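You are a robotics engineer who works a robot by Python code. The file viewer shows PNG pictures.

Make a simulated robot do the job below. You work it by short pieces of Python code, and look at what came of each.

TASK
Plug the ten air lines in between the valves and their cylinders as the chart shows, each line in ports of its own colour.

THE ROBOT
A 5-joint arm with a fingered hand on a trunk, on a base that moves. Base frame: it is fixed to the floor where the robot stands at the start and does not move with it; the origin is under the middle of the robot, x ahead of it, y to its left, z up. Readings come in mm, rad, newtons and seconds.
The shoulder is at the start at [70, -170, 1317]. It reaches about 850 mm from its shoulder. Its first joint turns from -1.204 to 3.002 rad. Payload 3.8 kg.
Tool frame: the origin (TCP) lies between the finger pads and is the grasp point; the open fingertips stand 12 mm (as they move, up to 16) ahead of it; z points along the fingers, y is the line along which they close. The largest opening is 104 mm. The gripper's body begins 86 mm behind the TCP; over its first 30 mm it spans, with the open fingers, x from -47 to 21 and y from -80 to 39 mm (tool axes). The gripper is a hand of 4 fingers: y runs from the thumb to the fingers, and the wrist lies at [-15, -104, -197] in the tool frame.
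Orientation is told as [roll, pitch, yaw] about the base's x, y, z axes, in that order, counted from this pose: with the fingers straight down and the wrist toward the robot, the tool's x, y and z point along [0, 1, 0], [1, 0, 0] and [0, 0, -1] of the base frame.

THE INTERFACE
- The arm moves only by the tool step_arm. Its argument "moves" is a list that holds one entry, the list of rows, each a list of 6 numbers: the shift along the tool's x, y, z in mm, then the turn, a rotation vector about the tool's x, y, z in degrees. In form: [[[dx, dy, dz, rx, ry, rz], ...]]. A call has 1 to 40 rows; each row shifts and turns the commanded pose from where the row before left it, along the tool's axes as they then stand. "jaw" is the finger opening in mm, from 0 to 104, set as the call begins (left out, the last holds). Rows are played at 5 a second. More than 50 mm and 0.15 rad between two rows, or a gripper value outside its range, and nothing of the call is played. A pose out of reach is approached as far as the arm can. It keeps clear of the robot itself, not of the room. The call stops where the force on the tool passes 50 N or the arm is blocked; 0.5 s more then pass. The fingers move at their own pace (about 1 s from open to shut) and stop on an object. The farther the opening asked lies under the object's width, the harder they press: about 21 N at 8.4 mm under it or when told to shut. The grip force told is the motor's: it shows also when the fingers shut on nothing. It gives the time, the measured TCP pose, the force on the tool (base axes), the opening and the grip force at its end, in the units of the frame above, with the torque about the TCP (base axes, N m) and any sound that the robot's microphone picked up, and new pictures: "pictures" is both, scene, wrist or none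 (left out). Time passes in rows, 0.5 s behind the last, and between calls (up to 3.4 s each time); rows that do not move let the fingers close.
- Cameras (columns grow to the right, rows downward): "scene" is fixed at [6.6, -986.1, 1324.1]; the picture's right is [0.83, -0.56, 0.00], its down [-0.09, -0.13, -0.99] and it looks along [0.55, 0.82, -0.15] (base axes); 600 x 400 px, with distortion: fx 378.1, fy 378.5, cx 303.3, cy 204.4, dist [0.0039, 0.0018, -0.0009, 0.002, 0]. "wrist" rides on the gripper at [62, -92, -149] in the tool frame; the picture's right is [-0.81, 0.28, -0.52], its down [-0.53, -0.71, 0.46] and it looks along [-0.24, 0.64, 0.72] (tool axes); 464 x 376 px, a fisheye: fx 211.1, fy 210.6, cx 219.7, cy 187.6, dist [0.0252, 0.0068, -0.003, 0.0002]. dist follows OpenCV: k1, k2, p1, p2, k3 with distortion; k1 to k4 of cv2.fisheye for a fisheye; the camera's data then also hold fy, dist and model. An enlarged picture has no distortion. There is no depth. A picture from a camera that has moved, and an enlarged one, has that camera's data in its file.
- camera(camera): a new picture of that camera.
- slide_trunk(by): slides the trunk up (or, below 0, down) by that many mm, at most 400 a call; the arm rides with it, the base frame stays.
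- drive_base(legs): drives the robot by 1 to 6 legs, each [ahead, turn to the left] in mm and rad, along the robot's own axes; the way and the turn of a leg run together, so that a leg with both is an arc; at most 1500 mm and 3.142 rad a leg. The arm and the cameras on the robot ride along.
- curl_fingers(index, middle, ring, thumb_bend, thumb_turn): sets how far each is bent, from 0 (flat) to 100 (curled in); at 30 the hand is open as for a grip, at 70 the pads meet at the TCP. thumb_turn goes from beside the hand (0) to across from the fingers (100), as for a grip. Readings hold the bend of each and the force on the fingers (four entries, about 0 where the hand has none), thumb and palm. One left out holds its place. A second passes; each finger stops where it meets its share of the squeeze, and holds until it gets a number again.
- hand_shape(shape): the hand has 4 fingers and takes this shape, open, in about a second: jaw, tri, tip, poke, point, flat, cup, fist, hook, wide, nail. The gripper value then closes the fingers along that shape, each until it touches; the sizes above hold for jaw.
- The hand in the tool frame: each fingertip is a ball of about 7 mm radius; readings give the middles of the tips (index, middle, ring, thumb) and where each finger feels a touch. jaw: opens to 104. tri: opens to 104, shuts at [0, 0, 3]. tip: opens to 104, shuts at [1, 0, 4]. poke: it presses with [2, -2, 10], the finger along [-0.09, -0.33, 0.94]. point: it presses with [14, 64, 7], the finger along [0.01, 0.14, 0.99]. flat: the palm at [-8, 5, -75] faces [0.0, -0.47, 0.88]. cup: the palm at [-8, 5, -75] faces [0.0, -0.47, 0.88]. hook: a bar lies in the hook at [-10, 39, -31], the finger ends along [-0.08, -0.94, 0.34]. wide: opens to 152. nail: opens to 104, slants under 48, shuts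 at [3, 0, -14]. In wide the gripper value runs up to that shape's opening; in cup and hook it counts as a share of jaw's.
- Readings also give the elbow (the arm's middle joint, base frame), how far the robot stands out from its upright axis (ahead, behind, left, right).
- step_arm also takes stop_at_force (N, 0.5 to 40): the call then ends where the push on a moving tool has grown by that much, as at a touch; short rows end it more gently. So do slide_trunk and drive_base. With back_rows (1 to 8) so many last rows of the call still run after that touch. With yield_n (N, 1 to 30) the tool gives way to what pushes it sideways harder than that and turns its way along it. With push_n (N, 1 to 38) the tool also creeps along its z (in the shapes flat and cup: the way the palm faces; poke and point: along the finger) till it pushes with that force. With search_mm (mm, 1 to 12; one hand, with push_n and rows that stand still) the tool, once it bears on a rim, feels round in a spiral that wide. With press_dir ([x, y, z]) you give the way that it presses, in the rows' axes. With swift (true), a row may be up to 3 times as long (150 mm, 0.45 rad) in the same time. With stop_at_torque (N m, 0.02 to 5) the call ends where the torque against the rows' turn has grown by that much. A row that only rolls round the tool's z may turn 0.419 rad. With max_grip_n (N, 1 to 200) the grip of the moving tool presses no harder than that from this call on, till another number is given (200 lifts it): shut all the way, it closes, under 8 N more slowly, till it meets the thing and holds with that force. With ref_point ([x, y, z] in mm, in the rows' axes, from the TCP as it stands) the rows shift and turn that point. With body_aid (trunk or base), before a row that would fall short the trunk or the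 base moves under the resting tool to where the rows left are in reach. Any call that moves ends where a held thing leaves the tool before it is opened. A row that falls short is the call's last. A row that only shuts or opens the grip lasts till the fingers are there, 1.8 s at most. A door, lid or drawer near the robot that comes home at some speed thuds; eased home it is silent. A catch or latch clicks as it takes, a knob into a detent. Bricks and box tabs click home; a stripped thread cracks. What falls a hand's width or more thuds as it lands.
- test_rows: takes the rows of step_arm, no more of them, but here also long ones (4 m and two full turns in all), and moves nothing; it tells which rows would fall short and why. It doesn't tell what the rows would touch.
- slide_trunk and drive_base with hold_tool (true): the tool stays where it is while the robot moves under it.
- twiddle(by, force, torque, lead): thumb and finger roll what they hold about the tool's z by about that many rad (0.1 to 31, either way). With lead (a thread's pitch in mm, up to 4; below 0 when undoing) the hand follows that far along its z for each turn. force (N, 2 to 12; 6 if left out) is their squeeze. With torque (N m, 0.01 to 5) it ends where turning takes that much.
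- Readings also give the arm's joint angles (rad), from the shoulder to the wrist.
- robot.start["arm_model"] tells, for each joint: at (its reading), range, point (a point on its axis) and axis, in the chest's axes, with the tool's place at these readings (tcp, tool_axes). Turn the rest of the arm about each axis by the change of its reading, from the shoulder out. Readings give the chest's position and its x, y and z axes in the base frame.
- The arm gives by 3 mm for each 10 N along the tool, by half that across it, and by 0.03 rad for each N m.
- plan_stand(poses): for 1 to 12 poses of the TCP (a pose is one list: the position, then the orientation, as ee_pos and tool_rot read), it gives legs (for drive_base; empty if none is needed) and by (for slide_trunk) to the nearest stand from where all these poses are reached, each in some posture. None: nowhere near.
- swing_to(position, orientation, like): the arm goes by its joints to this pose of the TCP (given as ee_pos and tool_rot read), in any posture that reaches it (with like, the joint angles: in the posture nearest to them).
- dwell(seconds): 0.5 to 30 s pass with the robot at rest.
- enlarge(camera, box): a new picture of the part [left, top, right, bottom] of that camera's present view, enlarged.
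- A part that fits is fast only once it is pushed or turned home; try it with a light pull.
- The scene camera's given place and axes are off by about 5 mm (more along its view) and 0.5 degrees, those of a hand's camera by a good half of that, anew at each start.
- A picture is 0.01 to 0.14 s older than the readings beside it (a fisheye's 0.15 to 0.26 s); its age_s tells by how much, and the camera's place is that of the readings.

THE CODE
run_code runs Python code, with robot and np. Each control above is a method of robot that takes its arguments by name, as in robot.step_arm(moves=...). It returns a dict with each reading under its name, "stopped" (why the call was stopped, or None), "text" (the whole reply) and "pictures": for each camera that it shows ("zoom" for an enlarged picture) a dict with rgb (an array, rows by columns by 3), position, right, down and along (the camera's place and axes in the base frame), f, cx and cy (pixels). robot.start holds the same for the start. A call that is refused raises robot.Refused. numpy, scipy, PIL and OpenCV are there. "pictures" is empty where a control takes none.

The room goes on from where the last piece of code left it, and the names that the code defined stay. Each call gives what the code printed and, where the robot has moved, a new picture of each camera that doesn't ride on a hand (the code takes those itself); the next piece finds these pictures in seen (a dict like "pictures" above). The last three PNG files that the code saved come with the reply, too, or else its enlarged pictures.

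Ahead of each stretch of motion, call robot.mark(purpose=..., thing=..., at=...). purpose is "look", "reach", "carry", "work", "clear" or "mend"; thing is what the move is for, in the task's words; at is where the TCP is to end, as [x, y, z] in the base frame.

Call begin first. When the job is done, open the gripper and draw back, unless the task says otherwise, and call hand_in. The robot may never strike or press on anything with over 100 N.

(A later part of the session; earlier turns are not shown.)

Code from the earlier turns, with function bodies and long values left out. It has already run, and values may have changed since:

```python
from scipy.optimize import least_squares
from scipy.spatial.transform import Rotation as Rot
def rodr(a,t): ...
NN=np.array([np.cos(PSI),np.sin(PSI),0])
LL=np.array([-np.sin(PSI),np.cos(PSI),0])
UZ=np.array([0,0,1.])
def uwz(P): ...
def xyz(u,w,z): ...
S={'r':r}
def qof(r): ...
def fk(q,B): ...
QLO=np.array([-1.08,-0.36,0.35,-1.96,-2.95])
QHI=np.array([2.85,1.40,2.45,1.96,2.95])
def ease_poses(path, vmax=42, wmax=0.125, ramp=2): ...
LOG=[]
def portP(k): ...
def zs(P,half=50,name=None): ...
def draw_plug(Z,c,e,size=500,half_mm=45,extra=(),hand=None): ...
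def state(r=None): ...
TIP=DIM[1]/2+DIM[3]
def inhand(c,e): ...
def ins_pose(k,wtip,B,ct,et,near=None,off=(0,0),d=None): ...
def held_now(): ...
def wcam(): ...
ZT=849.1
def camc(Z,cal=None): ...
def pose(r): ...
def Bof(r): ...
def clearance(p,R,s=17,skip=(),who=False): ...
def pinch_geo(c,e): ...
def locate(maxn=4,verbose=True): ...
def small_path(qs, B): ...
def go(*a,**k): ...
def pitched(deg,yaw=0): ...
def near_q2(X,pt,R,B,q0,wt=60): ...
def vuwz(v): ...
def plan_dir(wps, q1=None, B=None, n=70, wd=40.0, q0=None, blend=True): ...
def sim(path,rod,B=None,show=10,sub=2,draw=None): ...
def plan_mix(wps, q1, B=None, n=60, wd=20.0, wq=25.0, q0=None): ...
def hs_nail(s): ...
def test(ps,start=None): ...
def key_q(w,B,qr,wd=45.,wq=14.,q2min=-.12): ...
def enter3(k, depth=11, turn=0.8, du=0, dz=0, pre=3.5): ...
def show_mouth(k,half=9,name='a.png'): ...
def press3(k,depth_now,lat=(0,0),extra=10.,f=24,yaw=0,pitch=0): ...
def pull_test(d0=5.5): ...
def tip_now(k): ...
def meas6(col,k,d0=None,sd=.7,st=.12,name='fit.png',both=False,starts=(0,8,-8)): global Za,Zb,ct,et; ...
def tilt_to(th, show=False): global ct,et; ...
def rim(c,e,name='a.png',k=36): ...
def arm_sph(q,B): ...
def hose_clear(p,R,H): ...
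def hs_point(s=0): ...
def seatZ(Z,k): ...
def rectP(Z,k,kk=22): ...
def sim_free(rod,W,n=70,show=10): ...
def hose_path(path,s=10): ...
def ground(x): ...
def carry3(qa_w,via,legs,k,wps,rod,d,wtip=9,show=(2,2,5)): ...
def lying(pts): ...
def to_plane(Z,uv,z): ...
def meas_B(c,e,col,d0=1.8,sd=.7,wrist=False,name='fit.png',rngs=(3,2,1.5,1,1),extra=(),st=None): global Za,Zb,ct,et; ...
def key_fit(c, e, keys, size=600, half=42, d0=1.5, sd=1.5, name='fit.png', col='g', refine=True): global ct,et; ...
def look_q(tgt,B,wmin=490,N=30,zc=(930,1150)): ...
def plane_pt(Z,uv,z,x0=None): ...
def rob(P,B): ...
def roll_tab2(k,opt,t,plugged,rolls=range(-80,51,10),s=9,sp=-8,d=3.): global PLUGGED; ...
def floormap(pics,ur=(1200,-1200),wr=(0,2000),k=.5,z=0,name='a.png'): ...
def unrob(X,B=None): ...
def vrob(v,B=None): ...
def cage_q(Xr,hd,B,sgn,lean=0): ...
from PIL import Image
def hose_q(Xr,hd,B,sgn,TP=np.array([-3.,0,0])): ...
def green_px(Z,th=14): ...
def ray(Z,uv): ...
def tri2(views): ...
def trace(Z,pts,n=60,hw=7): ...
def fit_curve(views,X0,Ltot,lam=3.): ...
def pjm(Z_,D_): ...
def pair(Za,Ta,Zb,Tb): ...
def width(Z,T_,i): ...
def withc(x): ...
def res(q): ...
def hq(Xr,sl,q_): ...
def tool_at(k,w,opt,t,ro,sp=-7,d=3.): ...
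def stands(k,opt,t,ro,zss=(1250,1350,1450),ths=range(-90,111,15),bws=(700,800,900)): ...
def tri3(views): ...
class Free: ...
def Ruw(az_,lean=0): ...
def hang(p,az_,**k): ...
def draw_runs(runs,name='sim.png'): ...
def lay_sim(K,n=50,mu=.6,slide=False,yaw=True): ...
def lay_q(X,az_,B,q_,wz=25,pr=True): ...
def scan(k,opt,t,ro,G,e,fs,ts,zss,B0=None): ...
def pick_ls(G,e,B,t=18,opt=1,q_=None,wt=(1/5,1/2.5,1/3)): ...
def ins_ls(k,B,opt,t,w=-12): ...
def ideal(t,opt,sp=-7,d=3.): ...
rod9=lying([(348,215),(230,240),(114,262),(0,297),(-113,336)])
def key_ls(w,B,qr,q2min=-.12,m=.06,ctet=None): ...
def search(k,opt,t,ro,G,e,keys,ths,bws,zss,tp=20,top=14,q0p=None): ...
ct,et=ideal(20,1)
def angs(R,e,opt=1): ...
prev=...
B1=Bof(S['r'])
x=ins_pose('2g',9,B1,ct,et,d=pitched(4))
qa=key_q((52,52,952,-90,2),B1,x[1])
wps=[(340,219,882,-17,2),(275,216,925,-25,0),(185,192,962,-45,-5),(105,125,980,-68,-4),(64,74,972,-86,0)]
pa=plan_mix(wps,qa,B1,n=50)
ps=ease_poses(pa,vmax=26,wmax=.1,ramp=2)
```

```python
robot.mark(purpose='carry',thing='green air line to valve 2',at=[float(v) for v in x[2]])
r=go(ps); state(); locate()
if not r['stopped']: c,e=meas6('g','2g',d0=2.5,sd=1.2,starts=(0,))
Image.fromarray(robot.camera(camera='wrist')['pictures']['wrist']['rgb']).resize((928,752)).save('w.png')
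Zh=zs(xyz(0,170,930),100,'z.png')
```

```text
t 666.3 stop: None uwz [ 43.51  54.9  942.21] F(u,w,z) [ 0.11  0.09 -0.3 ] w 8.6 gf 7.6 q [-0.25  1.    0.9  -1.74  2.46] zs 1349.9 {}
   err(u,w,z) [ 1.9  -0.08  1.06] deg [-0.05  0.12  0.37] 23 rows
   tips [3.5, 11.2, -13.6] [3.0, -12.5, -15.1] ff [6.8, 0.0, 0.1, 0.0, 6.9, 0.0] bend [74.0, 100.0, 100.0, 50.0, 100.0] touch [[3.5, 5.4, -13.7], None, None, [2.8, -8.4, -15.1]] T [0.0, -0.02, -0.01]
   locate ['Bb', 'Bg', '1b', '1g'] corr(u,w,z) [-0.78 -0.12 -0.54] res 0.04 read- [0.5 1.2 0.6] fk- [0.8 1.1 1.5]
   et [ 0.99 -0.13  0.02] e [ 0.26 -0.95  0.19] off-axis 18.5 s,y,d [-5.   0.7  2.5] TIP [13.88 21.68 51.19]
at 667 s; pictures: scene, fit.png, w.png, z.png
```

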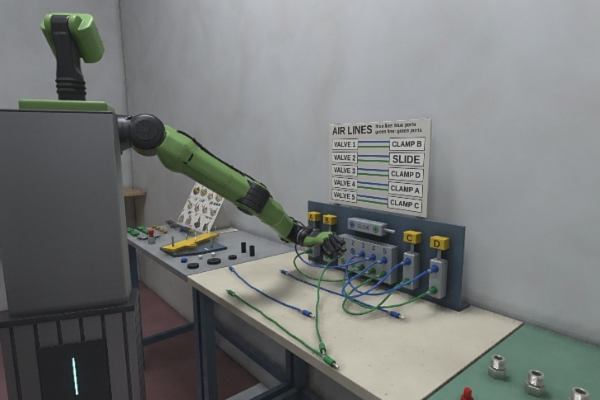

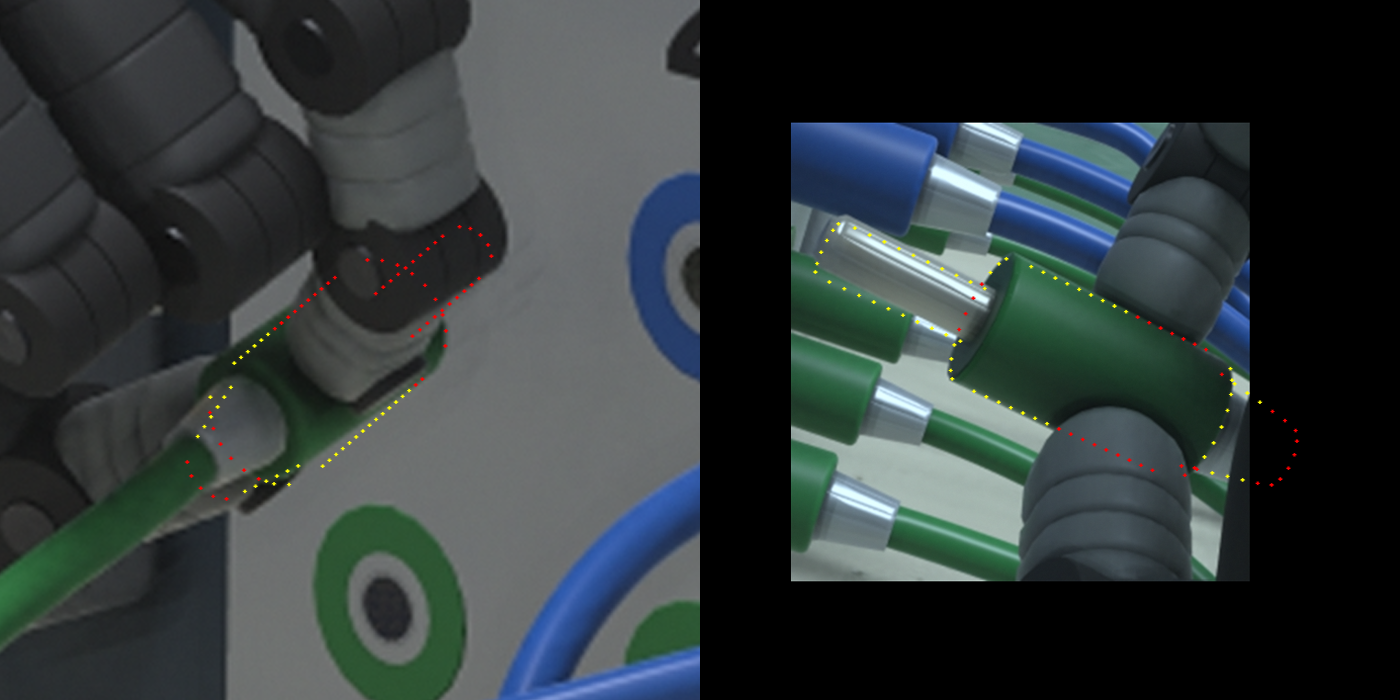

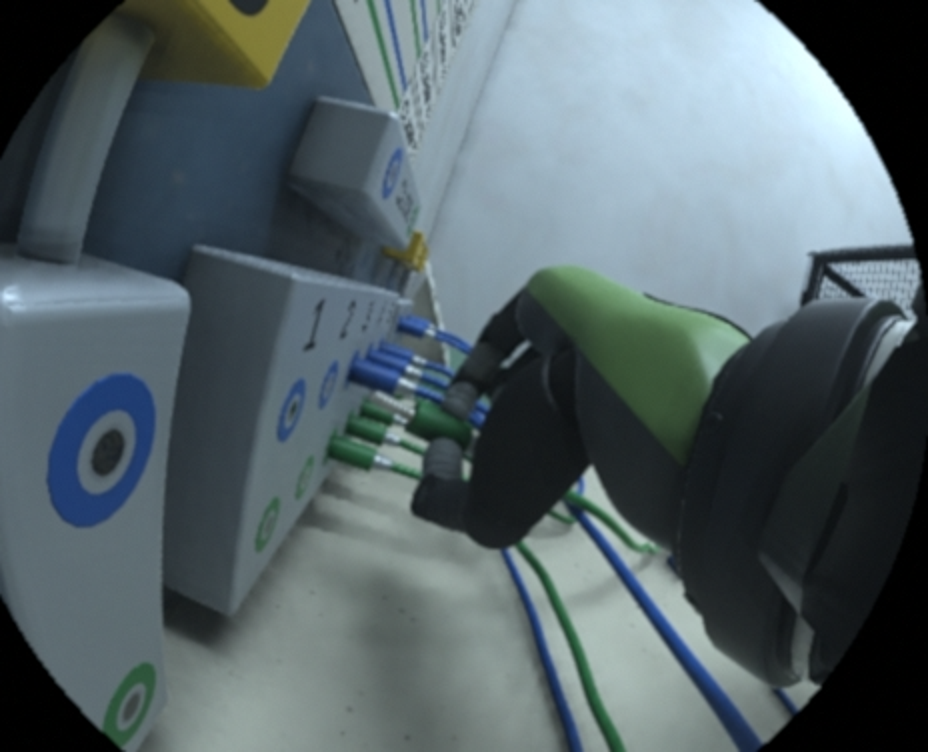

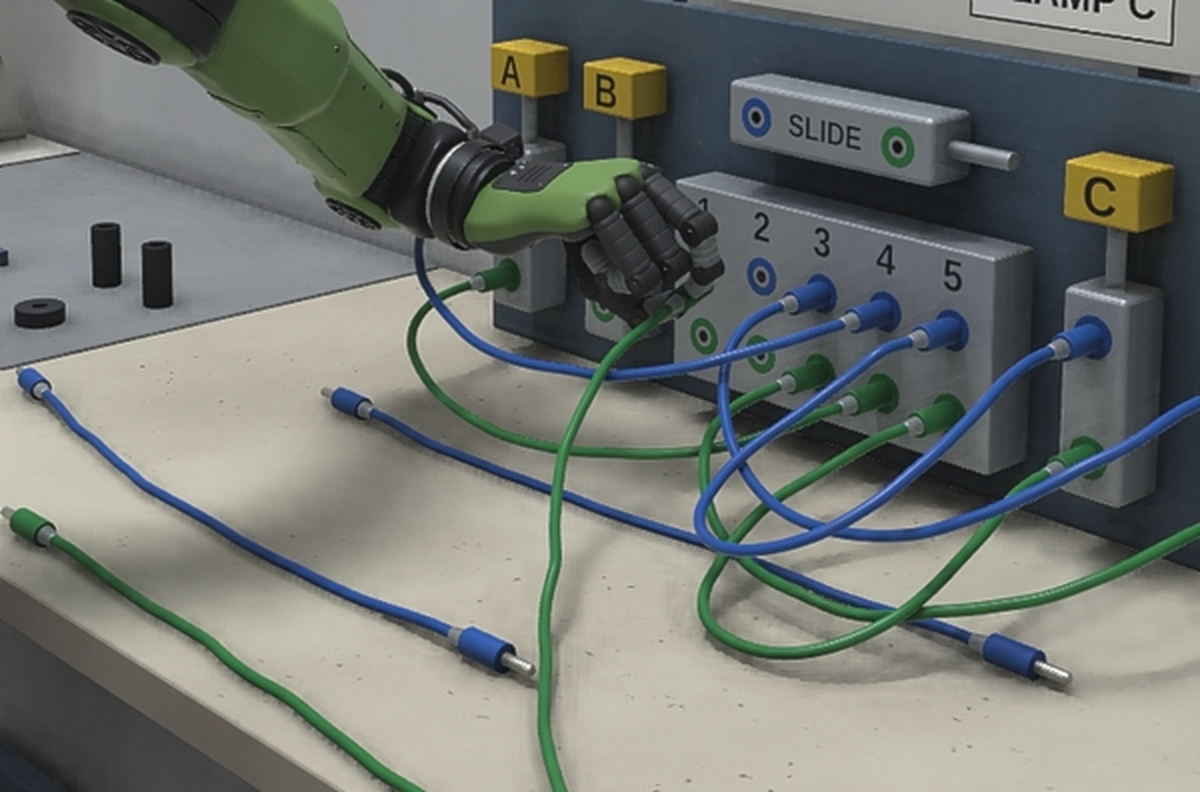

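```python
Zq=zs(xyz(-180,360,856),45,'z.png'); rim(c,e)
```

```text
model angle to camera 17.6 -> sagitta 76.0 px (4.40 px/deg)
at 667 s; pictures: z.png, a.png
```

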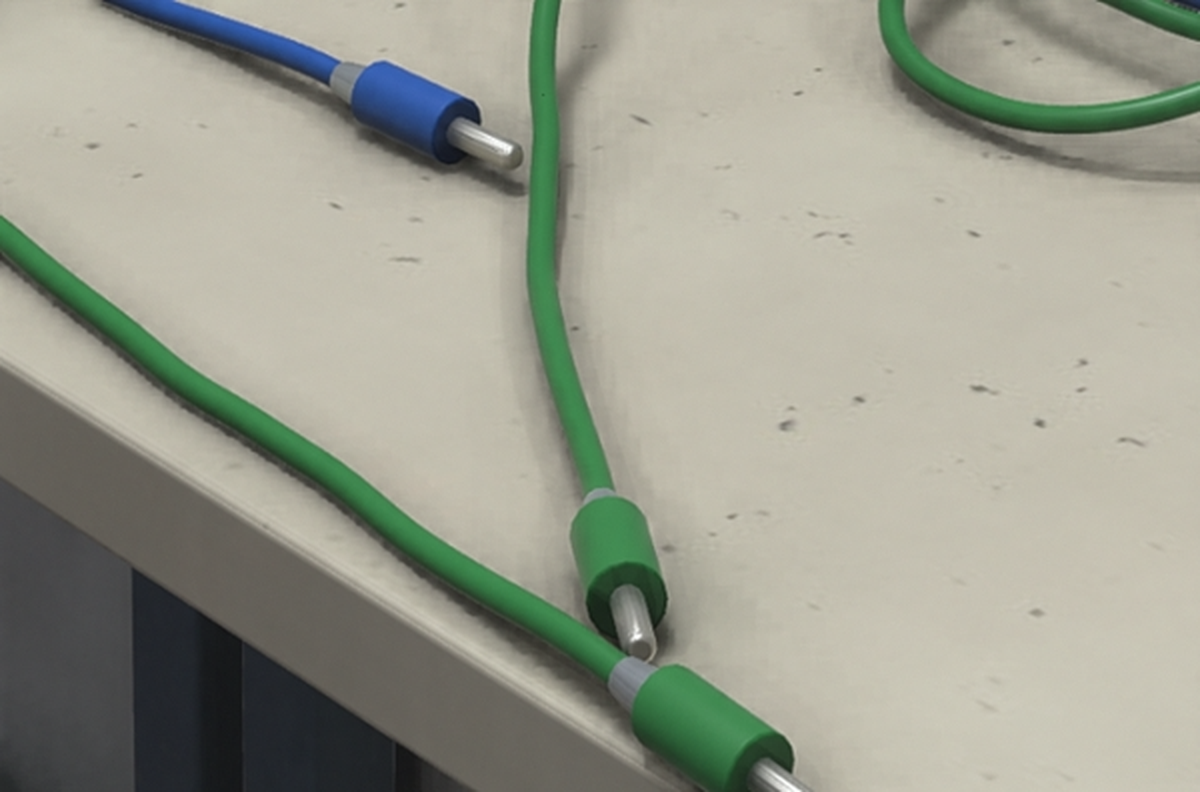

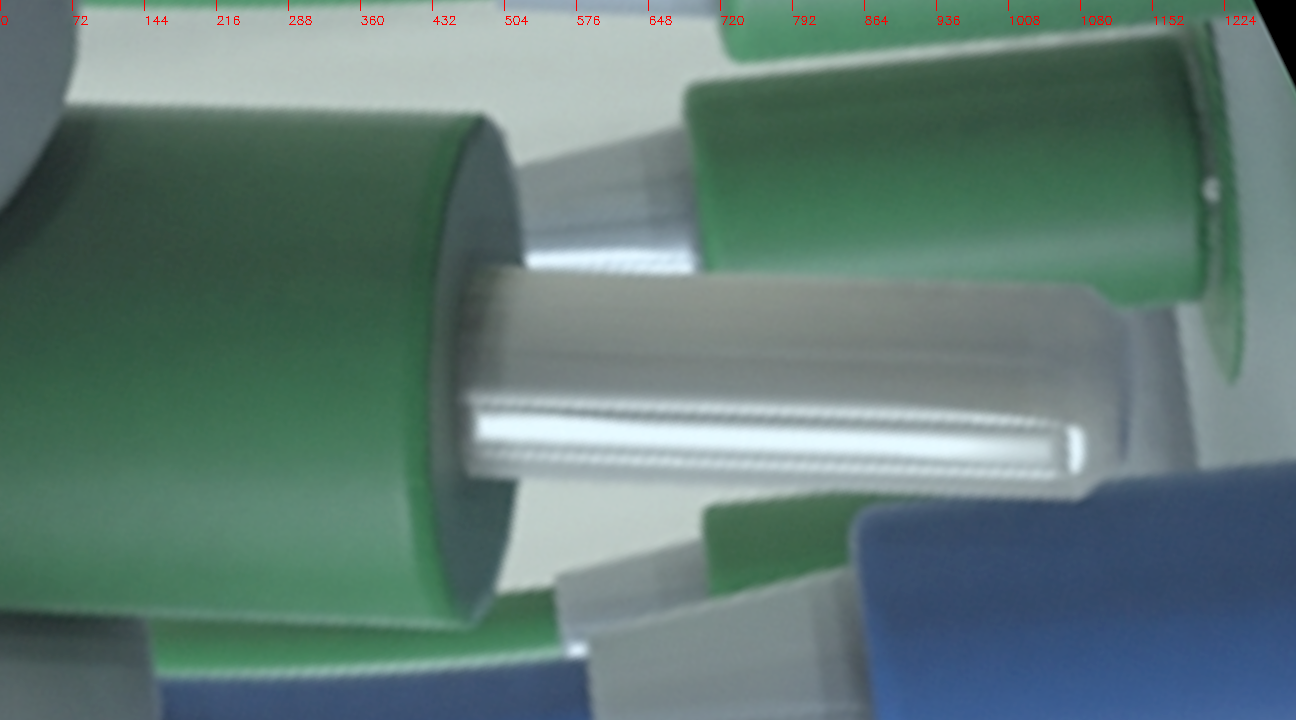

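```python
c,e=tilt_to(12); print(et,tip_now('2g'))
B=Bof(S['r']); R=pose(S['r'])[1]; q=qof(S['r']); tp=ct+et*TIP; T0=c+e*TIP; P=portP('2g'); qs=[]
for f_,g_ in ((.12,.2),(.3,.45),(.52,.7),(.74,.88),(.91,.97),(1,1)):
    d_=P-NN*12+UZ*2+LL*2-T0; X=T0+UZ*d_[2]*f_+(d_-UZ*d_[2])*g_; q=near_q2(X,tp,R,B,q); qs.append(q)
ps=small_path(qs,B); print(q,[np.round(clearance(*p_,9)).tolist() for p_ in ps],hose_clear(*ps[-1],hs_nail(9)))
r=go(ps,stop_at_force=4); state(); locate()
c,e=meas6('g','2g',d0=3,sd=1.,starts=(0,)); rim(c,e)
```

```text
[ 0.99 -0.08  0.09] (array([10.81, 20.86, 50.41]), array([ 0.17, -0.97,  0.17]))
[-0.17  0.94  0.72 -1.5   2.44] [[26.0, 72.0, 27.0], [24.0, 64.0, 22.0], [20.0, 55.0, 19.0], [18.0, 45.0, 17.0], [17.0, 38.0, 16.0], [17.0, 34.0, 16.0]] {'4bAb': (-18, 26, 116), '4gAg': (40, 18, 116), '3bDb': (10, 3, 49), '3gDg': (15, 1, 42), '5gCg': (101, 18, 101), '5bCb': (97, 18, 106)}
t 669.2 stop: None uwz [ 34.73  46.02 894.63] F(u,w,z) [-0.34 -0.36  0.3 ] w 8.6 gf 7.1 q [-0.16  0.94  0.72 -1.5   2.44] zs 1349.9 {}
   err(u,w,z) [0.25 0.04 1.86] deg [ 0.01 -0.03 -0.04] 6 rows
   tips [3.5, 11.2, -13.6] [2.0, -13.5, -15.0] ff [6.9, 0.0, 0.0, 0.0, 6.9, 0.0] bend [74.0, 100.0, 100.0, 50.0, 100.0] touch [[3.3, 6.1, -14.1], None, None, [2.6, -7.6, -14.8]] T [-0.01, 0.03, -0.01]
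   locate ['Bb', 'Bg', '1b', '1g'] corr(u,w,z) [-0.82  0.3  -2.49] res 0.07 read- [1.9 0.6 2.3] fk- [1.2 1.1 1.3]
   et [ 0.95 -0.06  0.32] e [ 0.06 -1.   -0.03] off-axis 3.6 s,y,d [-6.1 -0.1 -0.4] TIP [-0.8  11.55 -3.68]
   model angle to camera 0.6 -> sagitta 2.8 px (4.40 px/deg)
at 671 s; pictures: scene, fit.png, a.png
```

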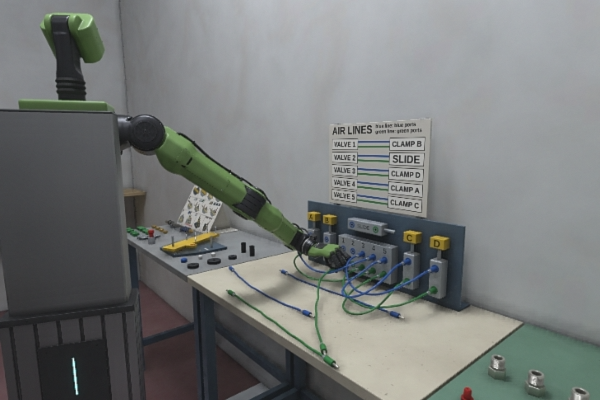

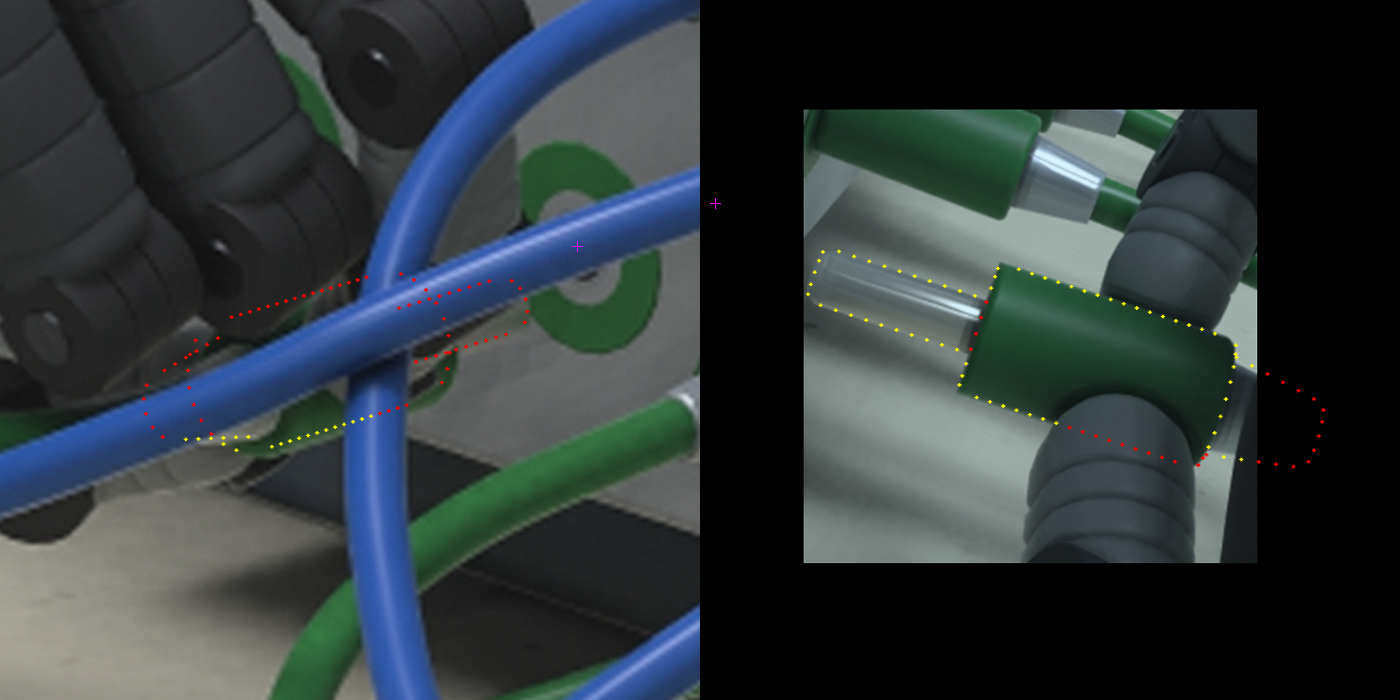

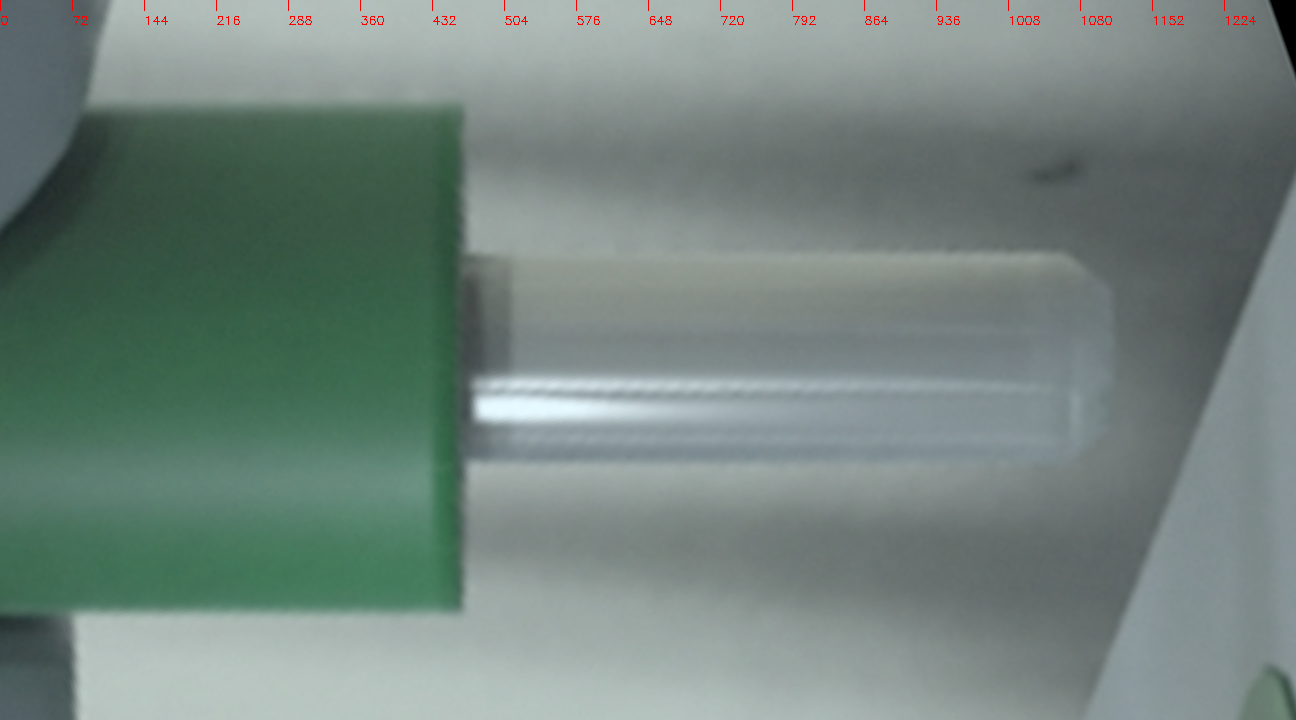

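```python
c,e=tilt_to(-.3); o=camc(wcam())[0]; los=c-o; los/=np.linalg.norm(los); print(vuwz(los))
Za=zs(c+10*e,13); ims=[]
for dd in (2.,3.5,5.):
    c_=c+los*dd; ims.append(draw_plug(Za,c_,e,size=480,half_mm=26)); print(dd,np.round(pinch_geo(c_,e),1),uwz(c_+e*TIP)-[46,0,906.4])
Image.fromarray(np.hstack(ims)).save('a.png'); Zx=zs(c+10*e,10,'z.png')
```

```text
[-0.92  0.05 -0.4 ]
2.0 [-6.   1.   1.3] [-3.25 11.62 -4.68]
3.5 [-5.9  1.8  2.5] [-4.63 11.68 -5.28]
5.0 [-5.8  2.6  3.8] [-6.   11.75 -5.87]
at 671 s; pictures: a.png, z.png
```

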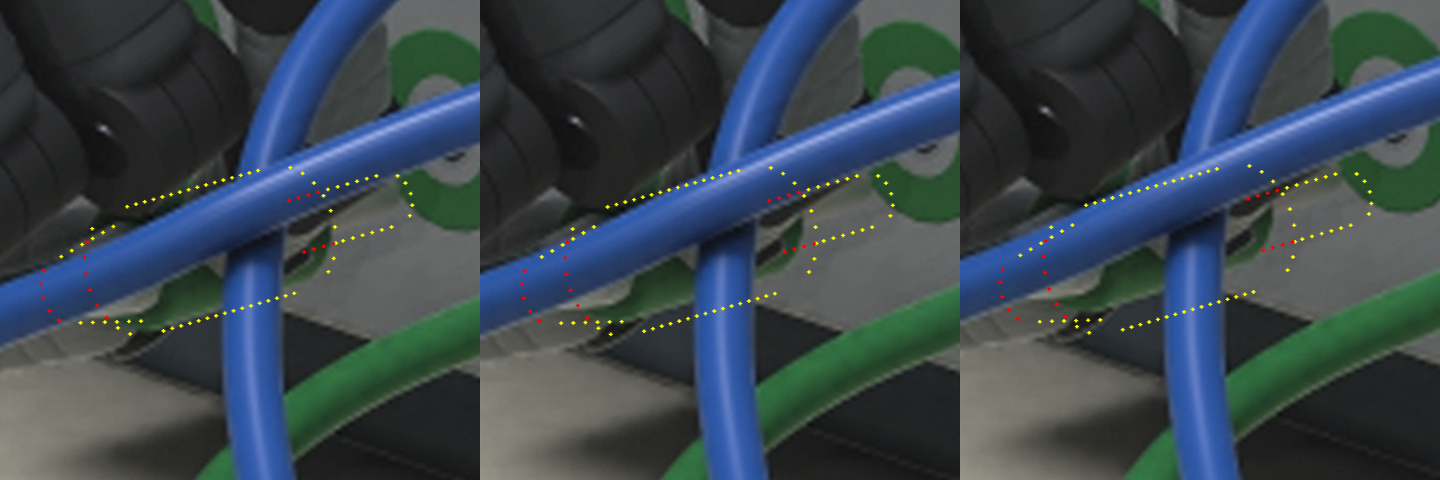

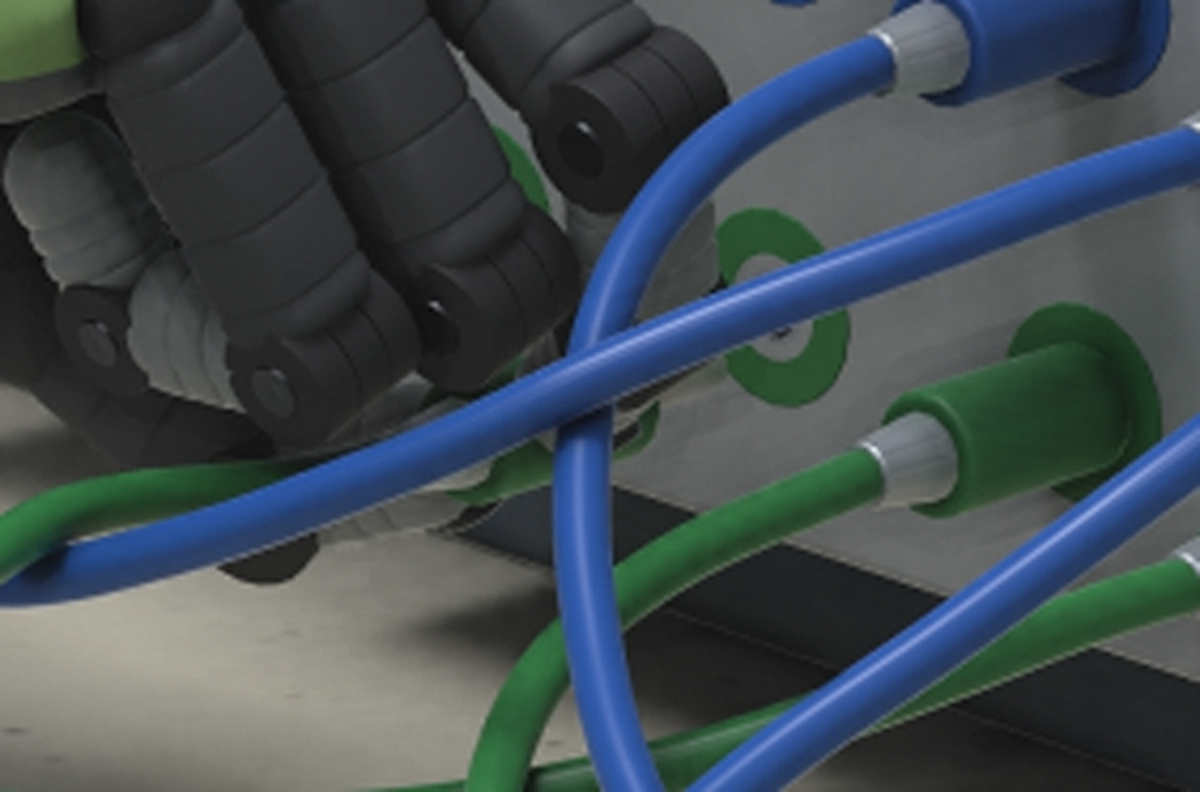

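```python
def enter4(k,tf,depth=11,pre=3.5,du=0,dz=0,show=True):
    # hand turns on the way to the pose it is to have with the plug at tf degrees; the hole then pivots the plug
    B=Bof(S['r']); c,e=held_now(); s0=pinch_geo(c,e)[0]; L=TIP-s0; P=portP(k); p,R=pose(S['r']); q=qof(S['r']); tp=ct+et*TIP; gp=ct+et*s0; o=du*LL+dz*UZ
    ef=np.array([np.sign(et[0])*np.cos(np.radians(tf)),et[1],np.sin(np.radians(tf))]); ef/=np.linalg.norm(ef); cf=gp-ef*s0
    def Rf(w):
        def res(q_): p_,R_=fk(q_,B); return np.r_[p_+R_@(cf+ef*TIP)-(P-NN*w),200*(R_@ef-NN)]
        return fk(least_squares(res,q,bounds=(QLO,QHI)).x,B)[1]
    R1=Rf(0); T0=c+e*TIP+o; w0=(P-T0)@NN; M=P-NN*min(pre,w0); n=max(2,int(np.ceil(np.linalg.norm(M-T0)/4.5))); rv=Rot.from_matrix(R1@R.T).as_rotvec(); qs=[]
    for i in range(n): f=(i+1)/n; q=near_q2(T0+(M-T0)*f-o,tp,Rot.from_rotvec(rv*f).as_matrix()@R,B,q); qs.append(q)
    for X in (P-NN*1.2,P+NN*1.): q=near_q2(X-o,tp,R1,B,q); qs.append(q)
    e1=fk(q,B)[1]@et; ax=np.cross(e1,NN); ang=np.arcsin(np.linalg.norm(ax)); ax/=np.linalg.norm(ax)
    for dep,f in ((3.5,.45),(6,.9),(6+(depth-6)/2,1),(depth,1)):
        d=rodr(ax,ang*f)@e1; q=near_q2(P+NN*dep-d*L-o*(1-f),gp,Rf(-dep),B,q); qs.append(q)
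    ps=small_path(qs,B); pe=(ps[-1][0]+NN*(18.3-depth),ps[-1][1])
    if show: print('   turn',round(np.degrees(np.linalg.norm(rv)),1),'off-axis at entry',round(np.degrees(ang),1),'end q',q,'clr',np.round(clearance(*ps[-1],9,skip=(k,))),'full',np.round(clearance(*pe,9,skip=(k,))),clearance(*pe,9,skip=(k,),who=True),'hand tilt',round(np.degrees(np.arcsin(ps[-1][1][:,2]@NN)),1))
    return ps
c_=c+los*.3; ct,et=inhand(c_,e); print(tip_now('2g'))
for tf in (20,22,24,26): ps=enter4('2g',tf)
```

```text
(array([-1.65, 11.54, -4.05]), array([ 0.04, -1.  , -0.04]))
   turn 4.3 off-axis at entry 0.8 end q [-0.03  0.96  0.55 -1.38  2.43] clr [-7. 39.  5.] full [-12.  39.   5.] (27, 7, 3) hand tilt 20.0
   turn 5.2 off-axis at entry 2.8 end q [-0.07  0.96  0.6  -1.39  2.47] clr [-2. 38.  5.] full [-8. 38.  5.] (27, 7, 3) hand tilt 22.0
   turn 6.7 off-axis at entry 4.7 end q [-0.11  0.96  0.64 -1.39  2.51] clr [ 3. 38.  6.] full [-3. 38.  5.] (27, 7, 3) hand tilt 24.0
   turn 8.4 off-axis at entry 6.7 end q [-0.15  0.96  0.68 -1.39  2.56] clr [ 9. 38.  6.] full [ 2. 38.  5.] (27, 7, 3) hand tilt 26.0
at 671 s; pictures: none, as the robot has not moved
```

```python
H=hs_nail(9)
for tf in (26,28,30):
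    ps=enter4('2g',tf); p_,R_=ps[-1]; print('    cam at full',uwz(p_+NN*7.3+R_@H[27,:3]),'wrist',uwz(p_+NN*7.3+R_@H[26,:3]))
p_,R_=pose(S['r']); print(uwz(p_+R_@H[27,:3])); Zx=zs(p_+R_@H[27,:3],22,'z.png')
Image.fromarray(robot.camera(camera='wrist')['pictures']['wrist']['rgb']).resize((928,752)).save('w.png')
```

```text
turn 8.4 off-axis at entry 6.7 end q [-0.15  0.96  0.68 -1.39  2.56] clr [ 9. 38.  6.] full [ 2. 38.  5.] (27, 7, 3) hand tilt 26.0
    cam at full [207.64  20.12 996.56] wrist [215.46 108.76 992.24]
   turn 10.3 off-axis at entry 8.6 end q [-0.19  0.96  0.72 -1.39  2.6 ] clr [14. 38.  6.] full [ 7. 38.  5.] (27, 7, 3) hand tilt 28.0
    cam at full [207.25  25.57 996.99] wrist [213.62 114.15 989.97]
   turn 12.3 off-axis at entry 10.5 end q [-0.22  0.96  0.75 -1.38  2.65] clr [18. 39.  6.] full [10. 39.  5.] (6, 7, 3) hand tilt 30.0
    cam at full [206.53  30.99 997.69] wrist [211.51 119.41 987.98]
[211.46  35.29 978.99]
at 671 s; pictures: z.png, w.png
```

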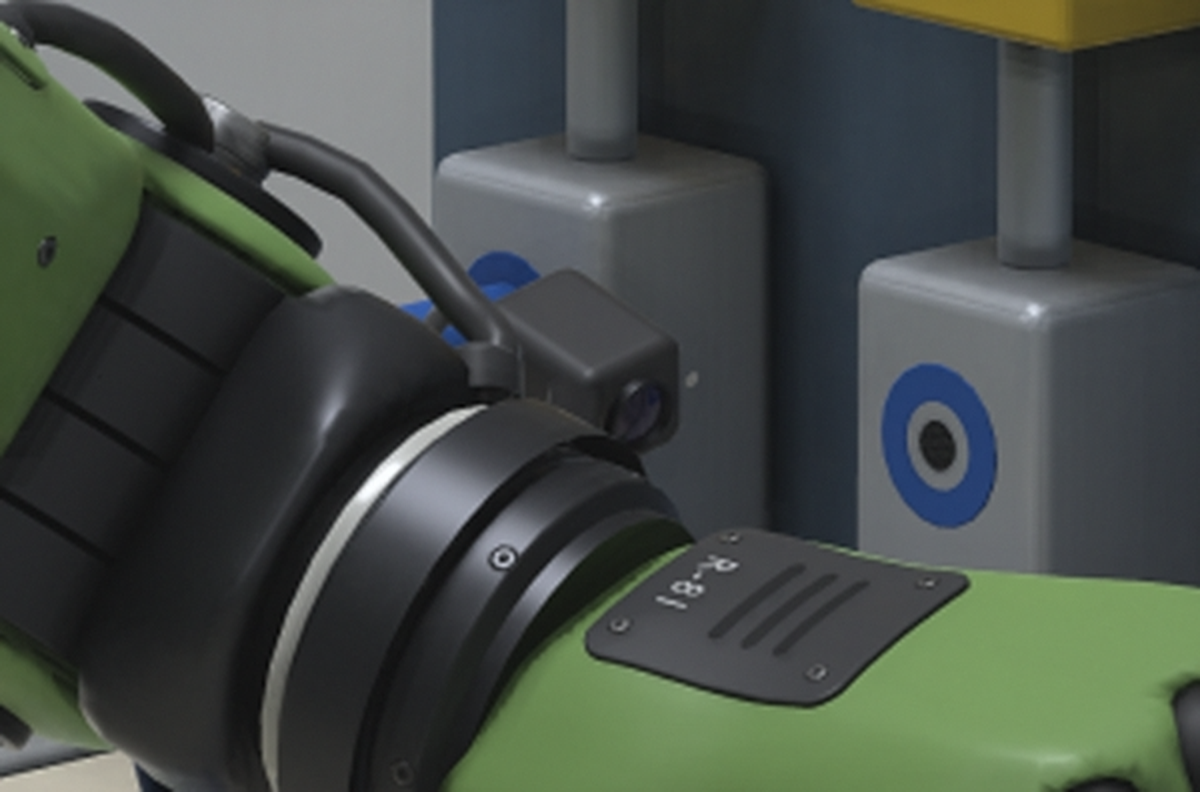

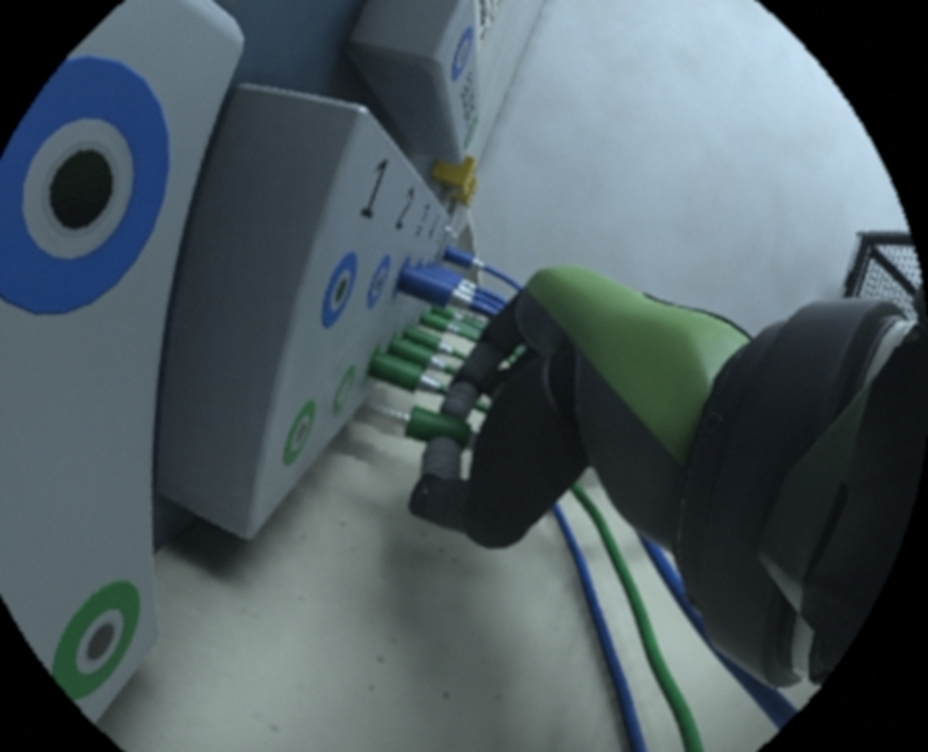

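```python
ps=enter4('2g',27,pre=4.5); print(len(ps))
robot.mark(purpose='work',thing='green plug into valve 2',at=[float(v) for v in ps[-1][0]+NN*7])
r=go(ps[:-6],stop_at_force=4); state(); locate()
c,e=meas6('g','2g',d0=.5,sd=1.,starts=(0,)); rim(c,e)
```

```text
turn 9.3 off-axis at entry 7.6 end q [-0.17  0.96  0.7  -1.39  2.58] clr [11. 38.  6.] full [ 4. 38.  5.] (27, 7, 3) hand tilt 27.0
8
t 672.0 stop: None uwz [ 34.5   36.98 890.85] F(u,w,z) [-0.08  0.21  0.  ] w 9.1 gf 7.6 q [-0.23  0.95  0.78 -1.45  2.62] zs 1349.9 {}
   err(u,w,z) [-0.74  0.03  0.28] deg [-0.06  0.04  0.11] 2 rows
   tips [3.5, 11.2, -13.6] [3.2, -12.7, -15.8] ff [7.0, 0.1, 0.0, 0.0, 7.1, 0.0] bend [74.0, 100.0, 100.0, 50.0, 100.0] touch [[3.5, 6.4, -14.1], None, None, [3.6, -7.7, -15.0]] T [-0.01, 0.0, 0.02]
   locate ['Bg', '1b', '1g', '2b'] corr(u,w,z) [ 0.21 -0.7   0.39] res 0.08 read- [2.3 2.1 1.1] fk- [1.2 1.5 1.4]
   et [ 0.91 -0.16  0.38] e [ 0.13 -0.99  0.01] off-axis 7.6 s,y,d [-6.1 -0.4  0.4] TIP [ 1.95  3.46 -3.12]
   model angle to camera 0.2 -> sagitta 1.0 px (4.40 px/deg)
at 674 s; pictures: scene, fit.png, a.png
```

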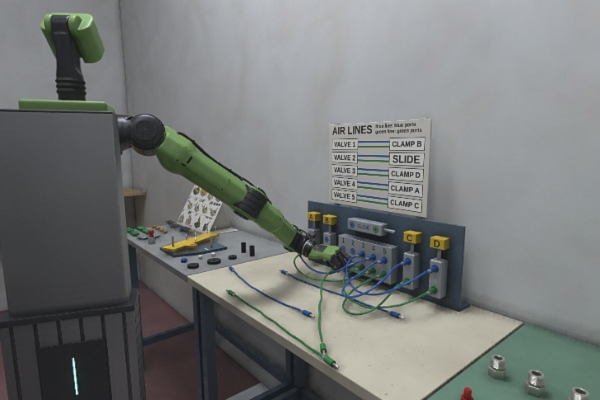

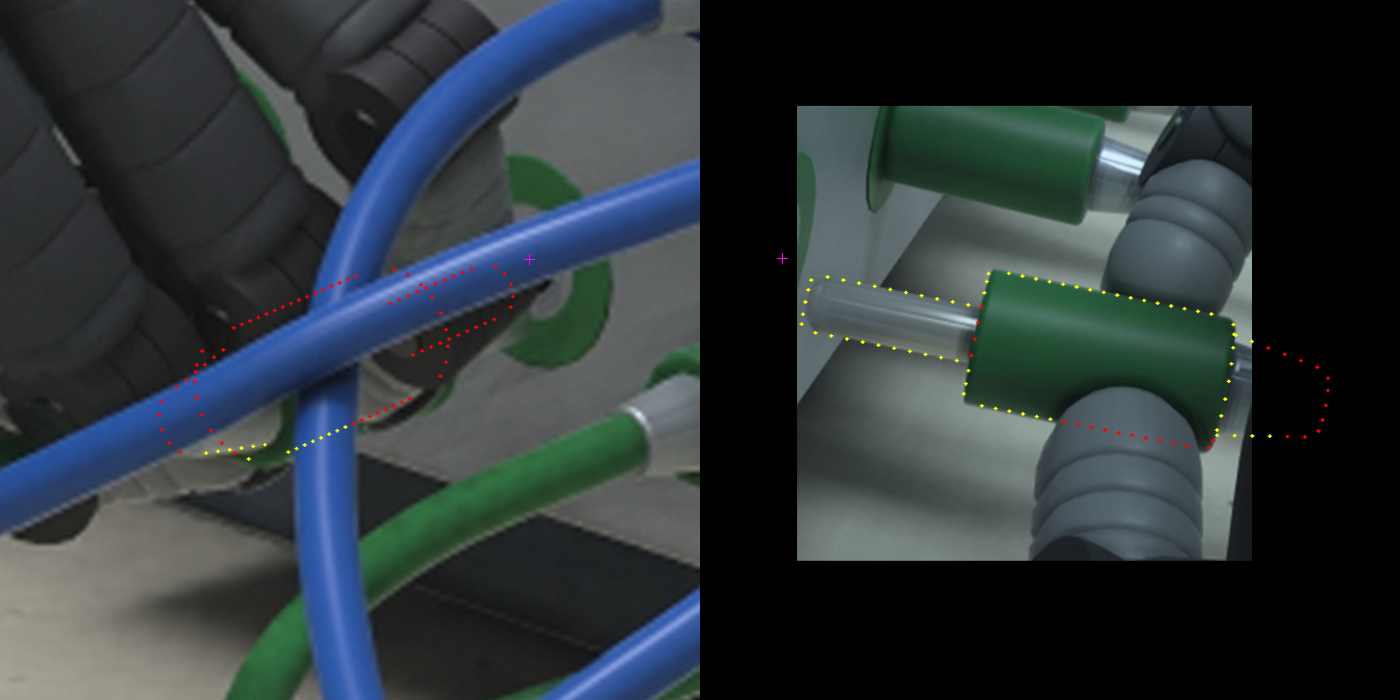

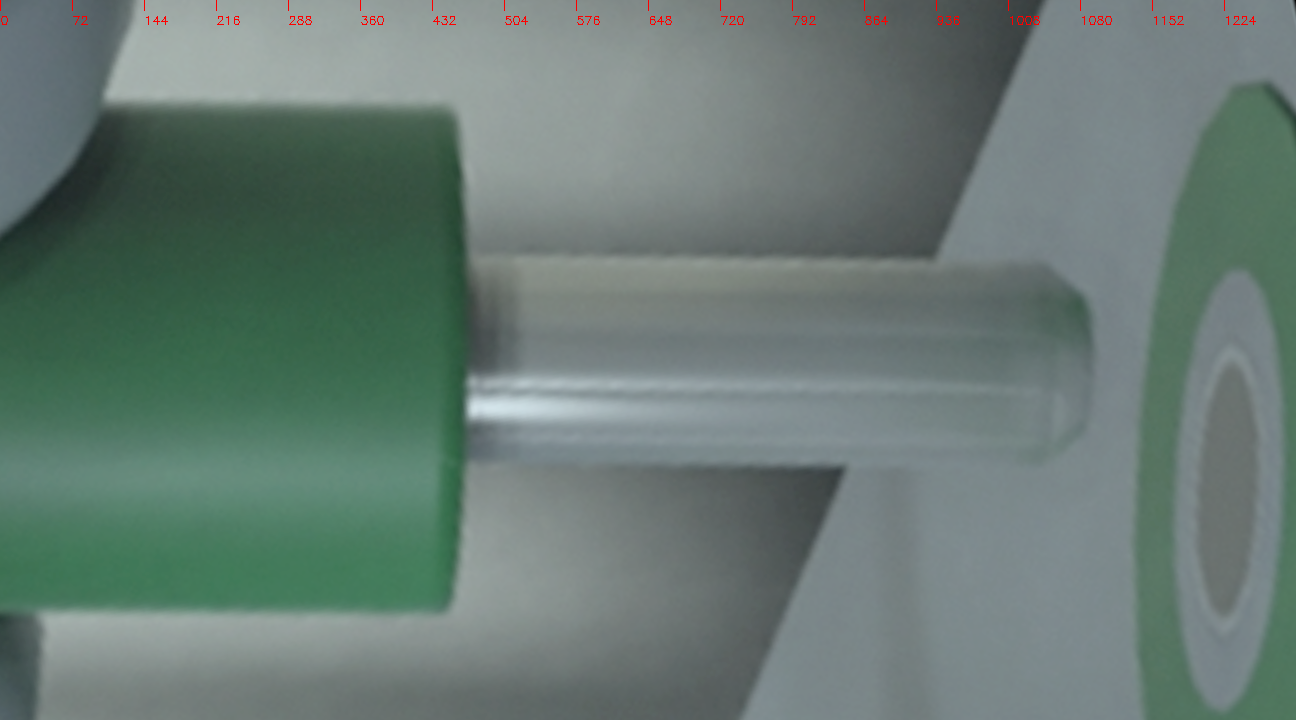

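```python
c,e=tilt_to(-3.6); print(et,tip_now('2g'))
ps=enter3('2g',depth=11,turn=0,dz=.3,pre=2.8); ps=[ps[0]]+ps
r=go(ps,stop_at_force=4.5); state(); locate(); print(tip_now('2g')); show_mouth('2g')
```

```text
[ 0.89 -0.12  0.43] (array([-0.17,  3.24, -4.19]), array([ 0.07, -1.  , -0.02]))
   end q [-0.18  0.96  0.71 -1.39  2.57] clr [12. 38.  5.] (27, 7, 3) hand tilt 26.8
t 676.2 stop: stopped in row 8: the force on the tool changed by as much as was asked; the commanded pose now lies on the row's line, as far along as the tool got uwz [ 39.42  25.35 893.11] F(u,w,z) [-0.74 -1.23 -0.3 ] w 8.3 gf 13.2 q [-0.18  0.96  0.72 -1.41  2.58] zs 1349.9 {}
   err(u,w,z) [ 1.44  3.18 -1.5 ] deg [-0.05 -0.3  -0.38] 8 rows
   tips [4.1, 10.5, -12.6] [3.2, -12.7, -15.8] ff [11.5, 0.0, 0.0, 0.0, 10.0, 0.1] bend [74.0, 100.0, 100.0, 50.0, 100.0] touch [[3.4, 7.4, -14.2], None, None, [3.0, -7.3, -15.6]] T [0.04, 0.03, -0.01]
   locate ['Bb', 'Bg', '1b', '1g'] corr(u,w,z) [-0.31 -0.92  0.78] res 0.18 read- [1.1 1.3 2.4] fk- [0.7 0.4 1. ]
(array([ 3.83, -8.51, -1.18]), array([ 0.08, -1.  , -0.02]))
at 676 s; pictures: scene, a.png
```

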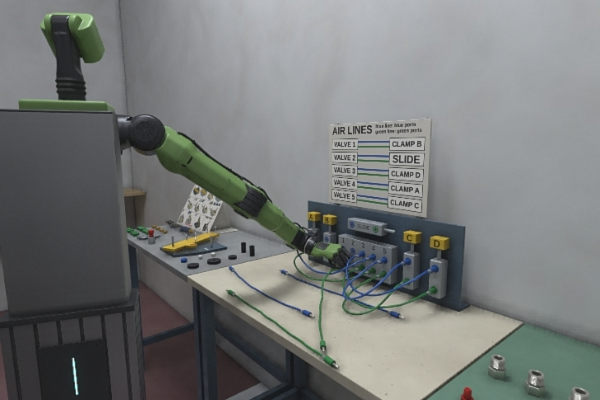

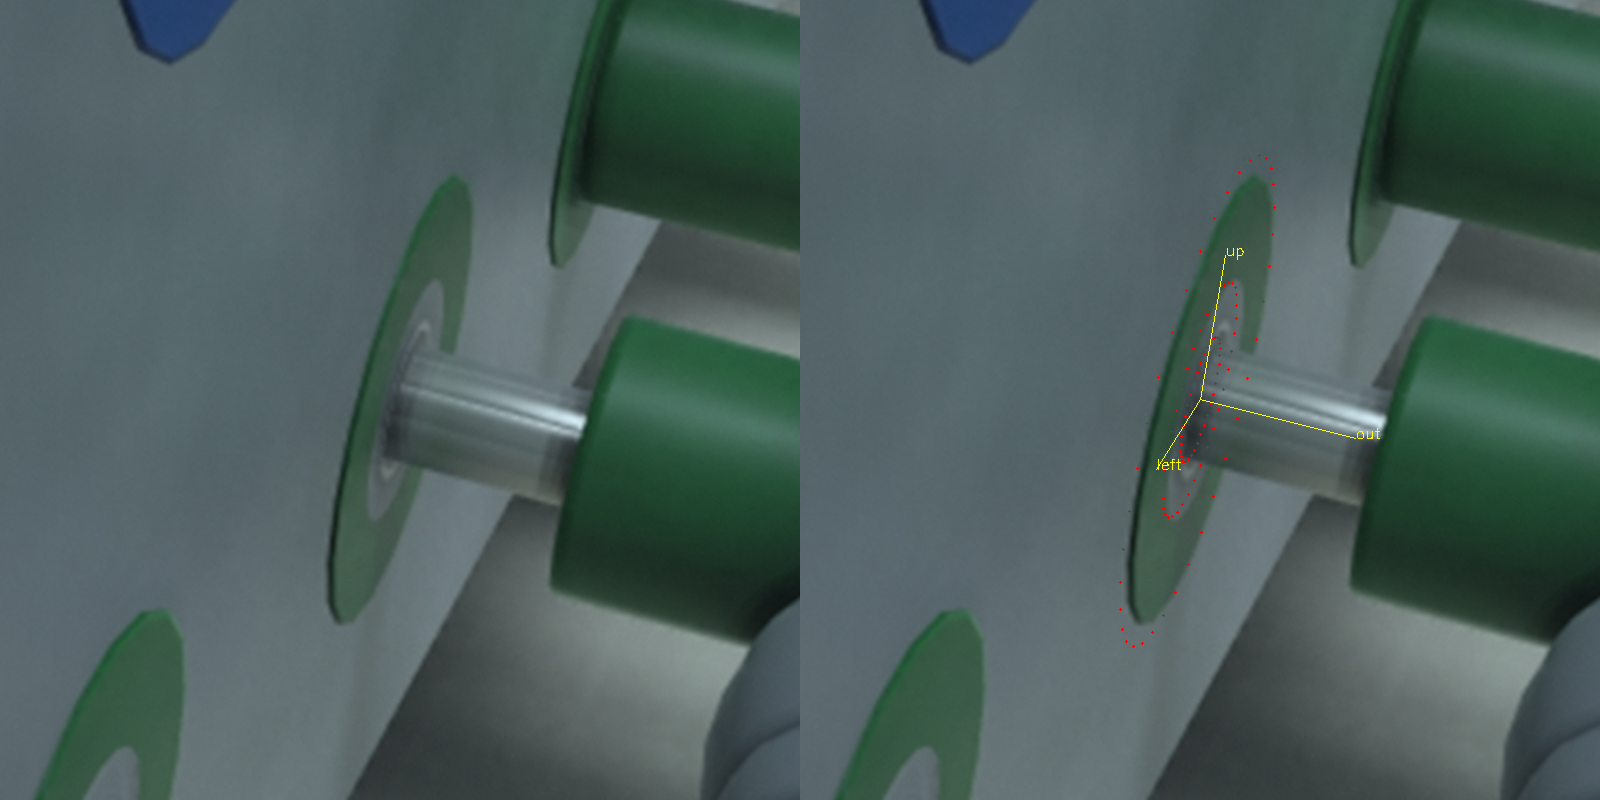

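```python
r=press3('2g',8.5,lat=(-.9,.5),extra=9.,yaw=1.2); locate()
if r.get('heard') and 'snap' in str(r.get('heard')):
    r=pull_test()
show_mouth('2g')
```

```text
end q [-0.13  0.97  0.63 -1.29  2.53] clr [ 6. 39.  4.] (27, 7, 3) hand tilt 27.2
t 677.8 stop: None uwz [ 37.97  15.66 893.44] F(u,w,z) [ 0.86 19.72 -0.1 ] w 9.0 gf 20.9 q [-0.14  0.96  0.65 -1.32  2.54] zs 1349.9 {}
   err(u,w,z) [-0.7   9.99 -0.92] deg [-0.35 -0.27 -0.7 ] 6 rows
   tips [5.8, 11.0, -13.5] [-1.0, -10.9, -17.5] ff [22.0, 0.0, 0.0, 0.0, 23.0, 0.0] bend [75.0, 100.0, 100.0, 50.0, 100.0] touch [[6.5, 7.1, -13.4], None, None, [-0.9, -6.8, -16.5]] T [0.04, -0.31, 0.0]
None
   locate ['1b', '1g', 'Sb'] corr(u,w,z) [0.04 0.68 0.42] res 0.08 read- [4.1 1.8 1.4] fk- [ 2.8  1.4 -1.1]
at 678 s; pictures: scene, a.png
```

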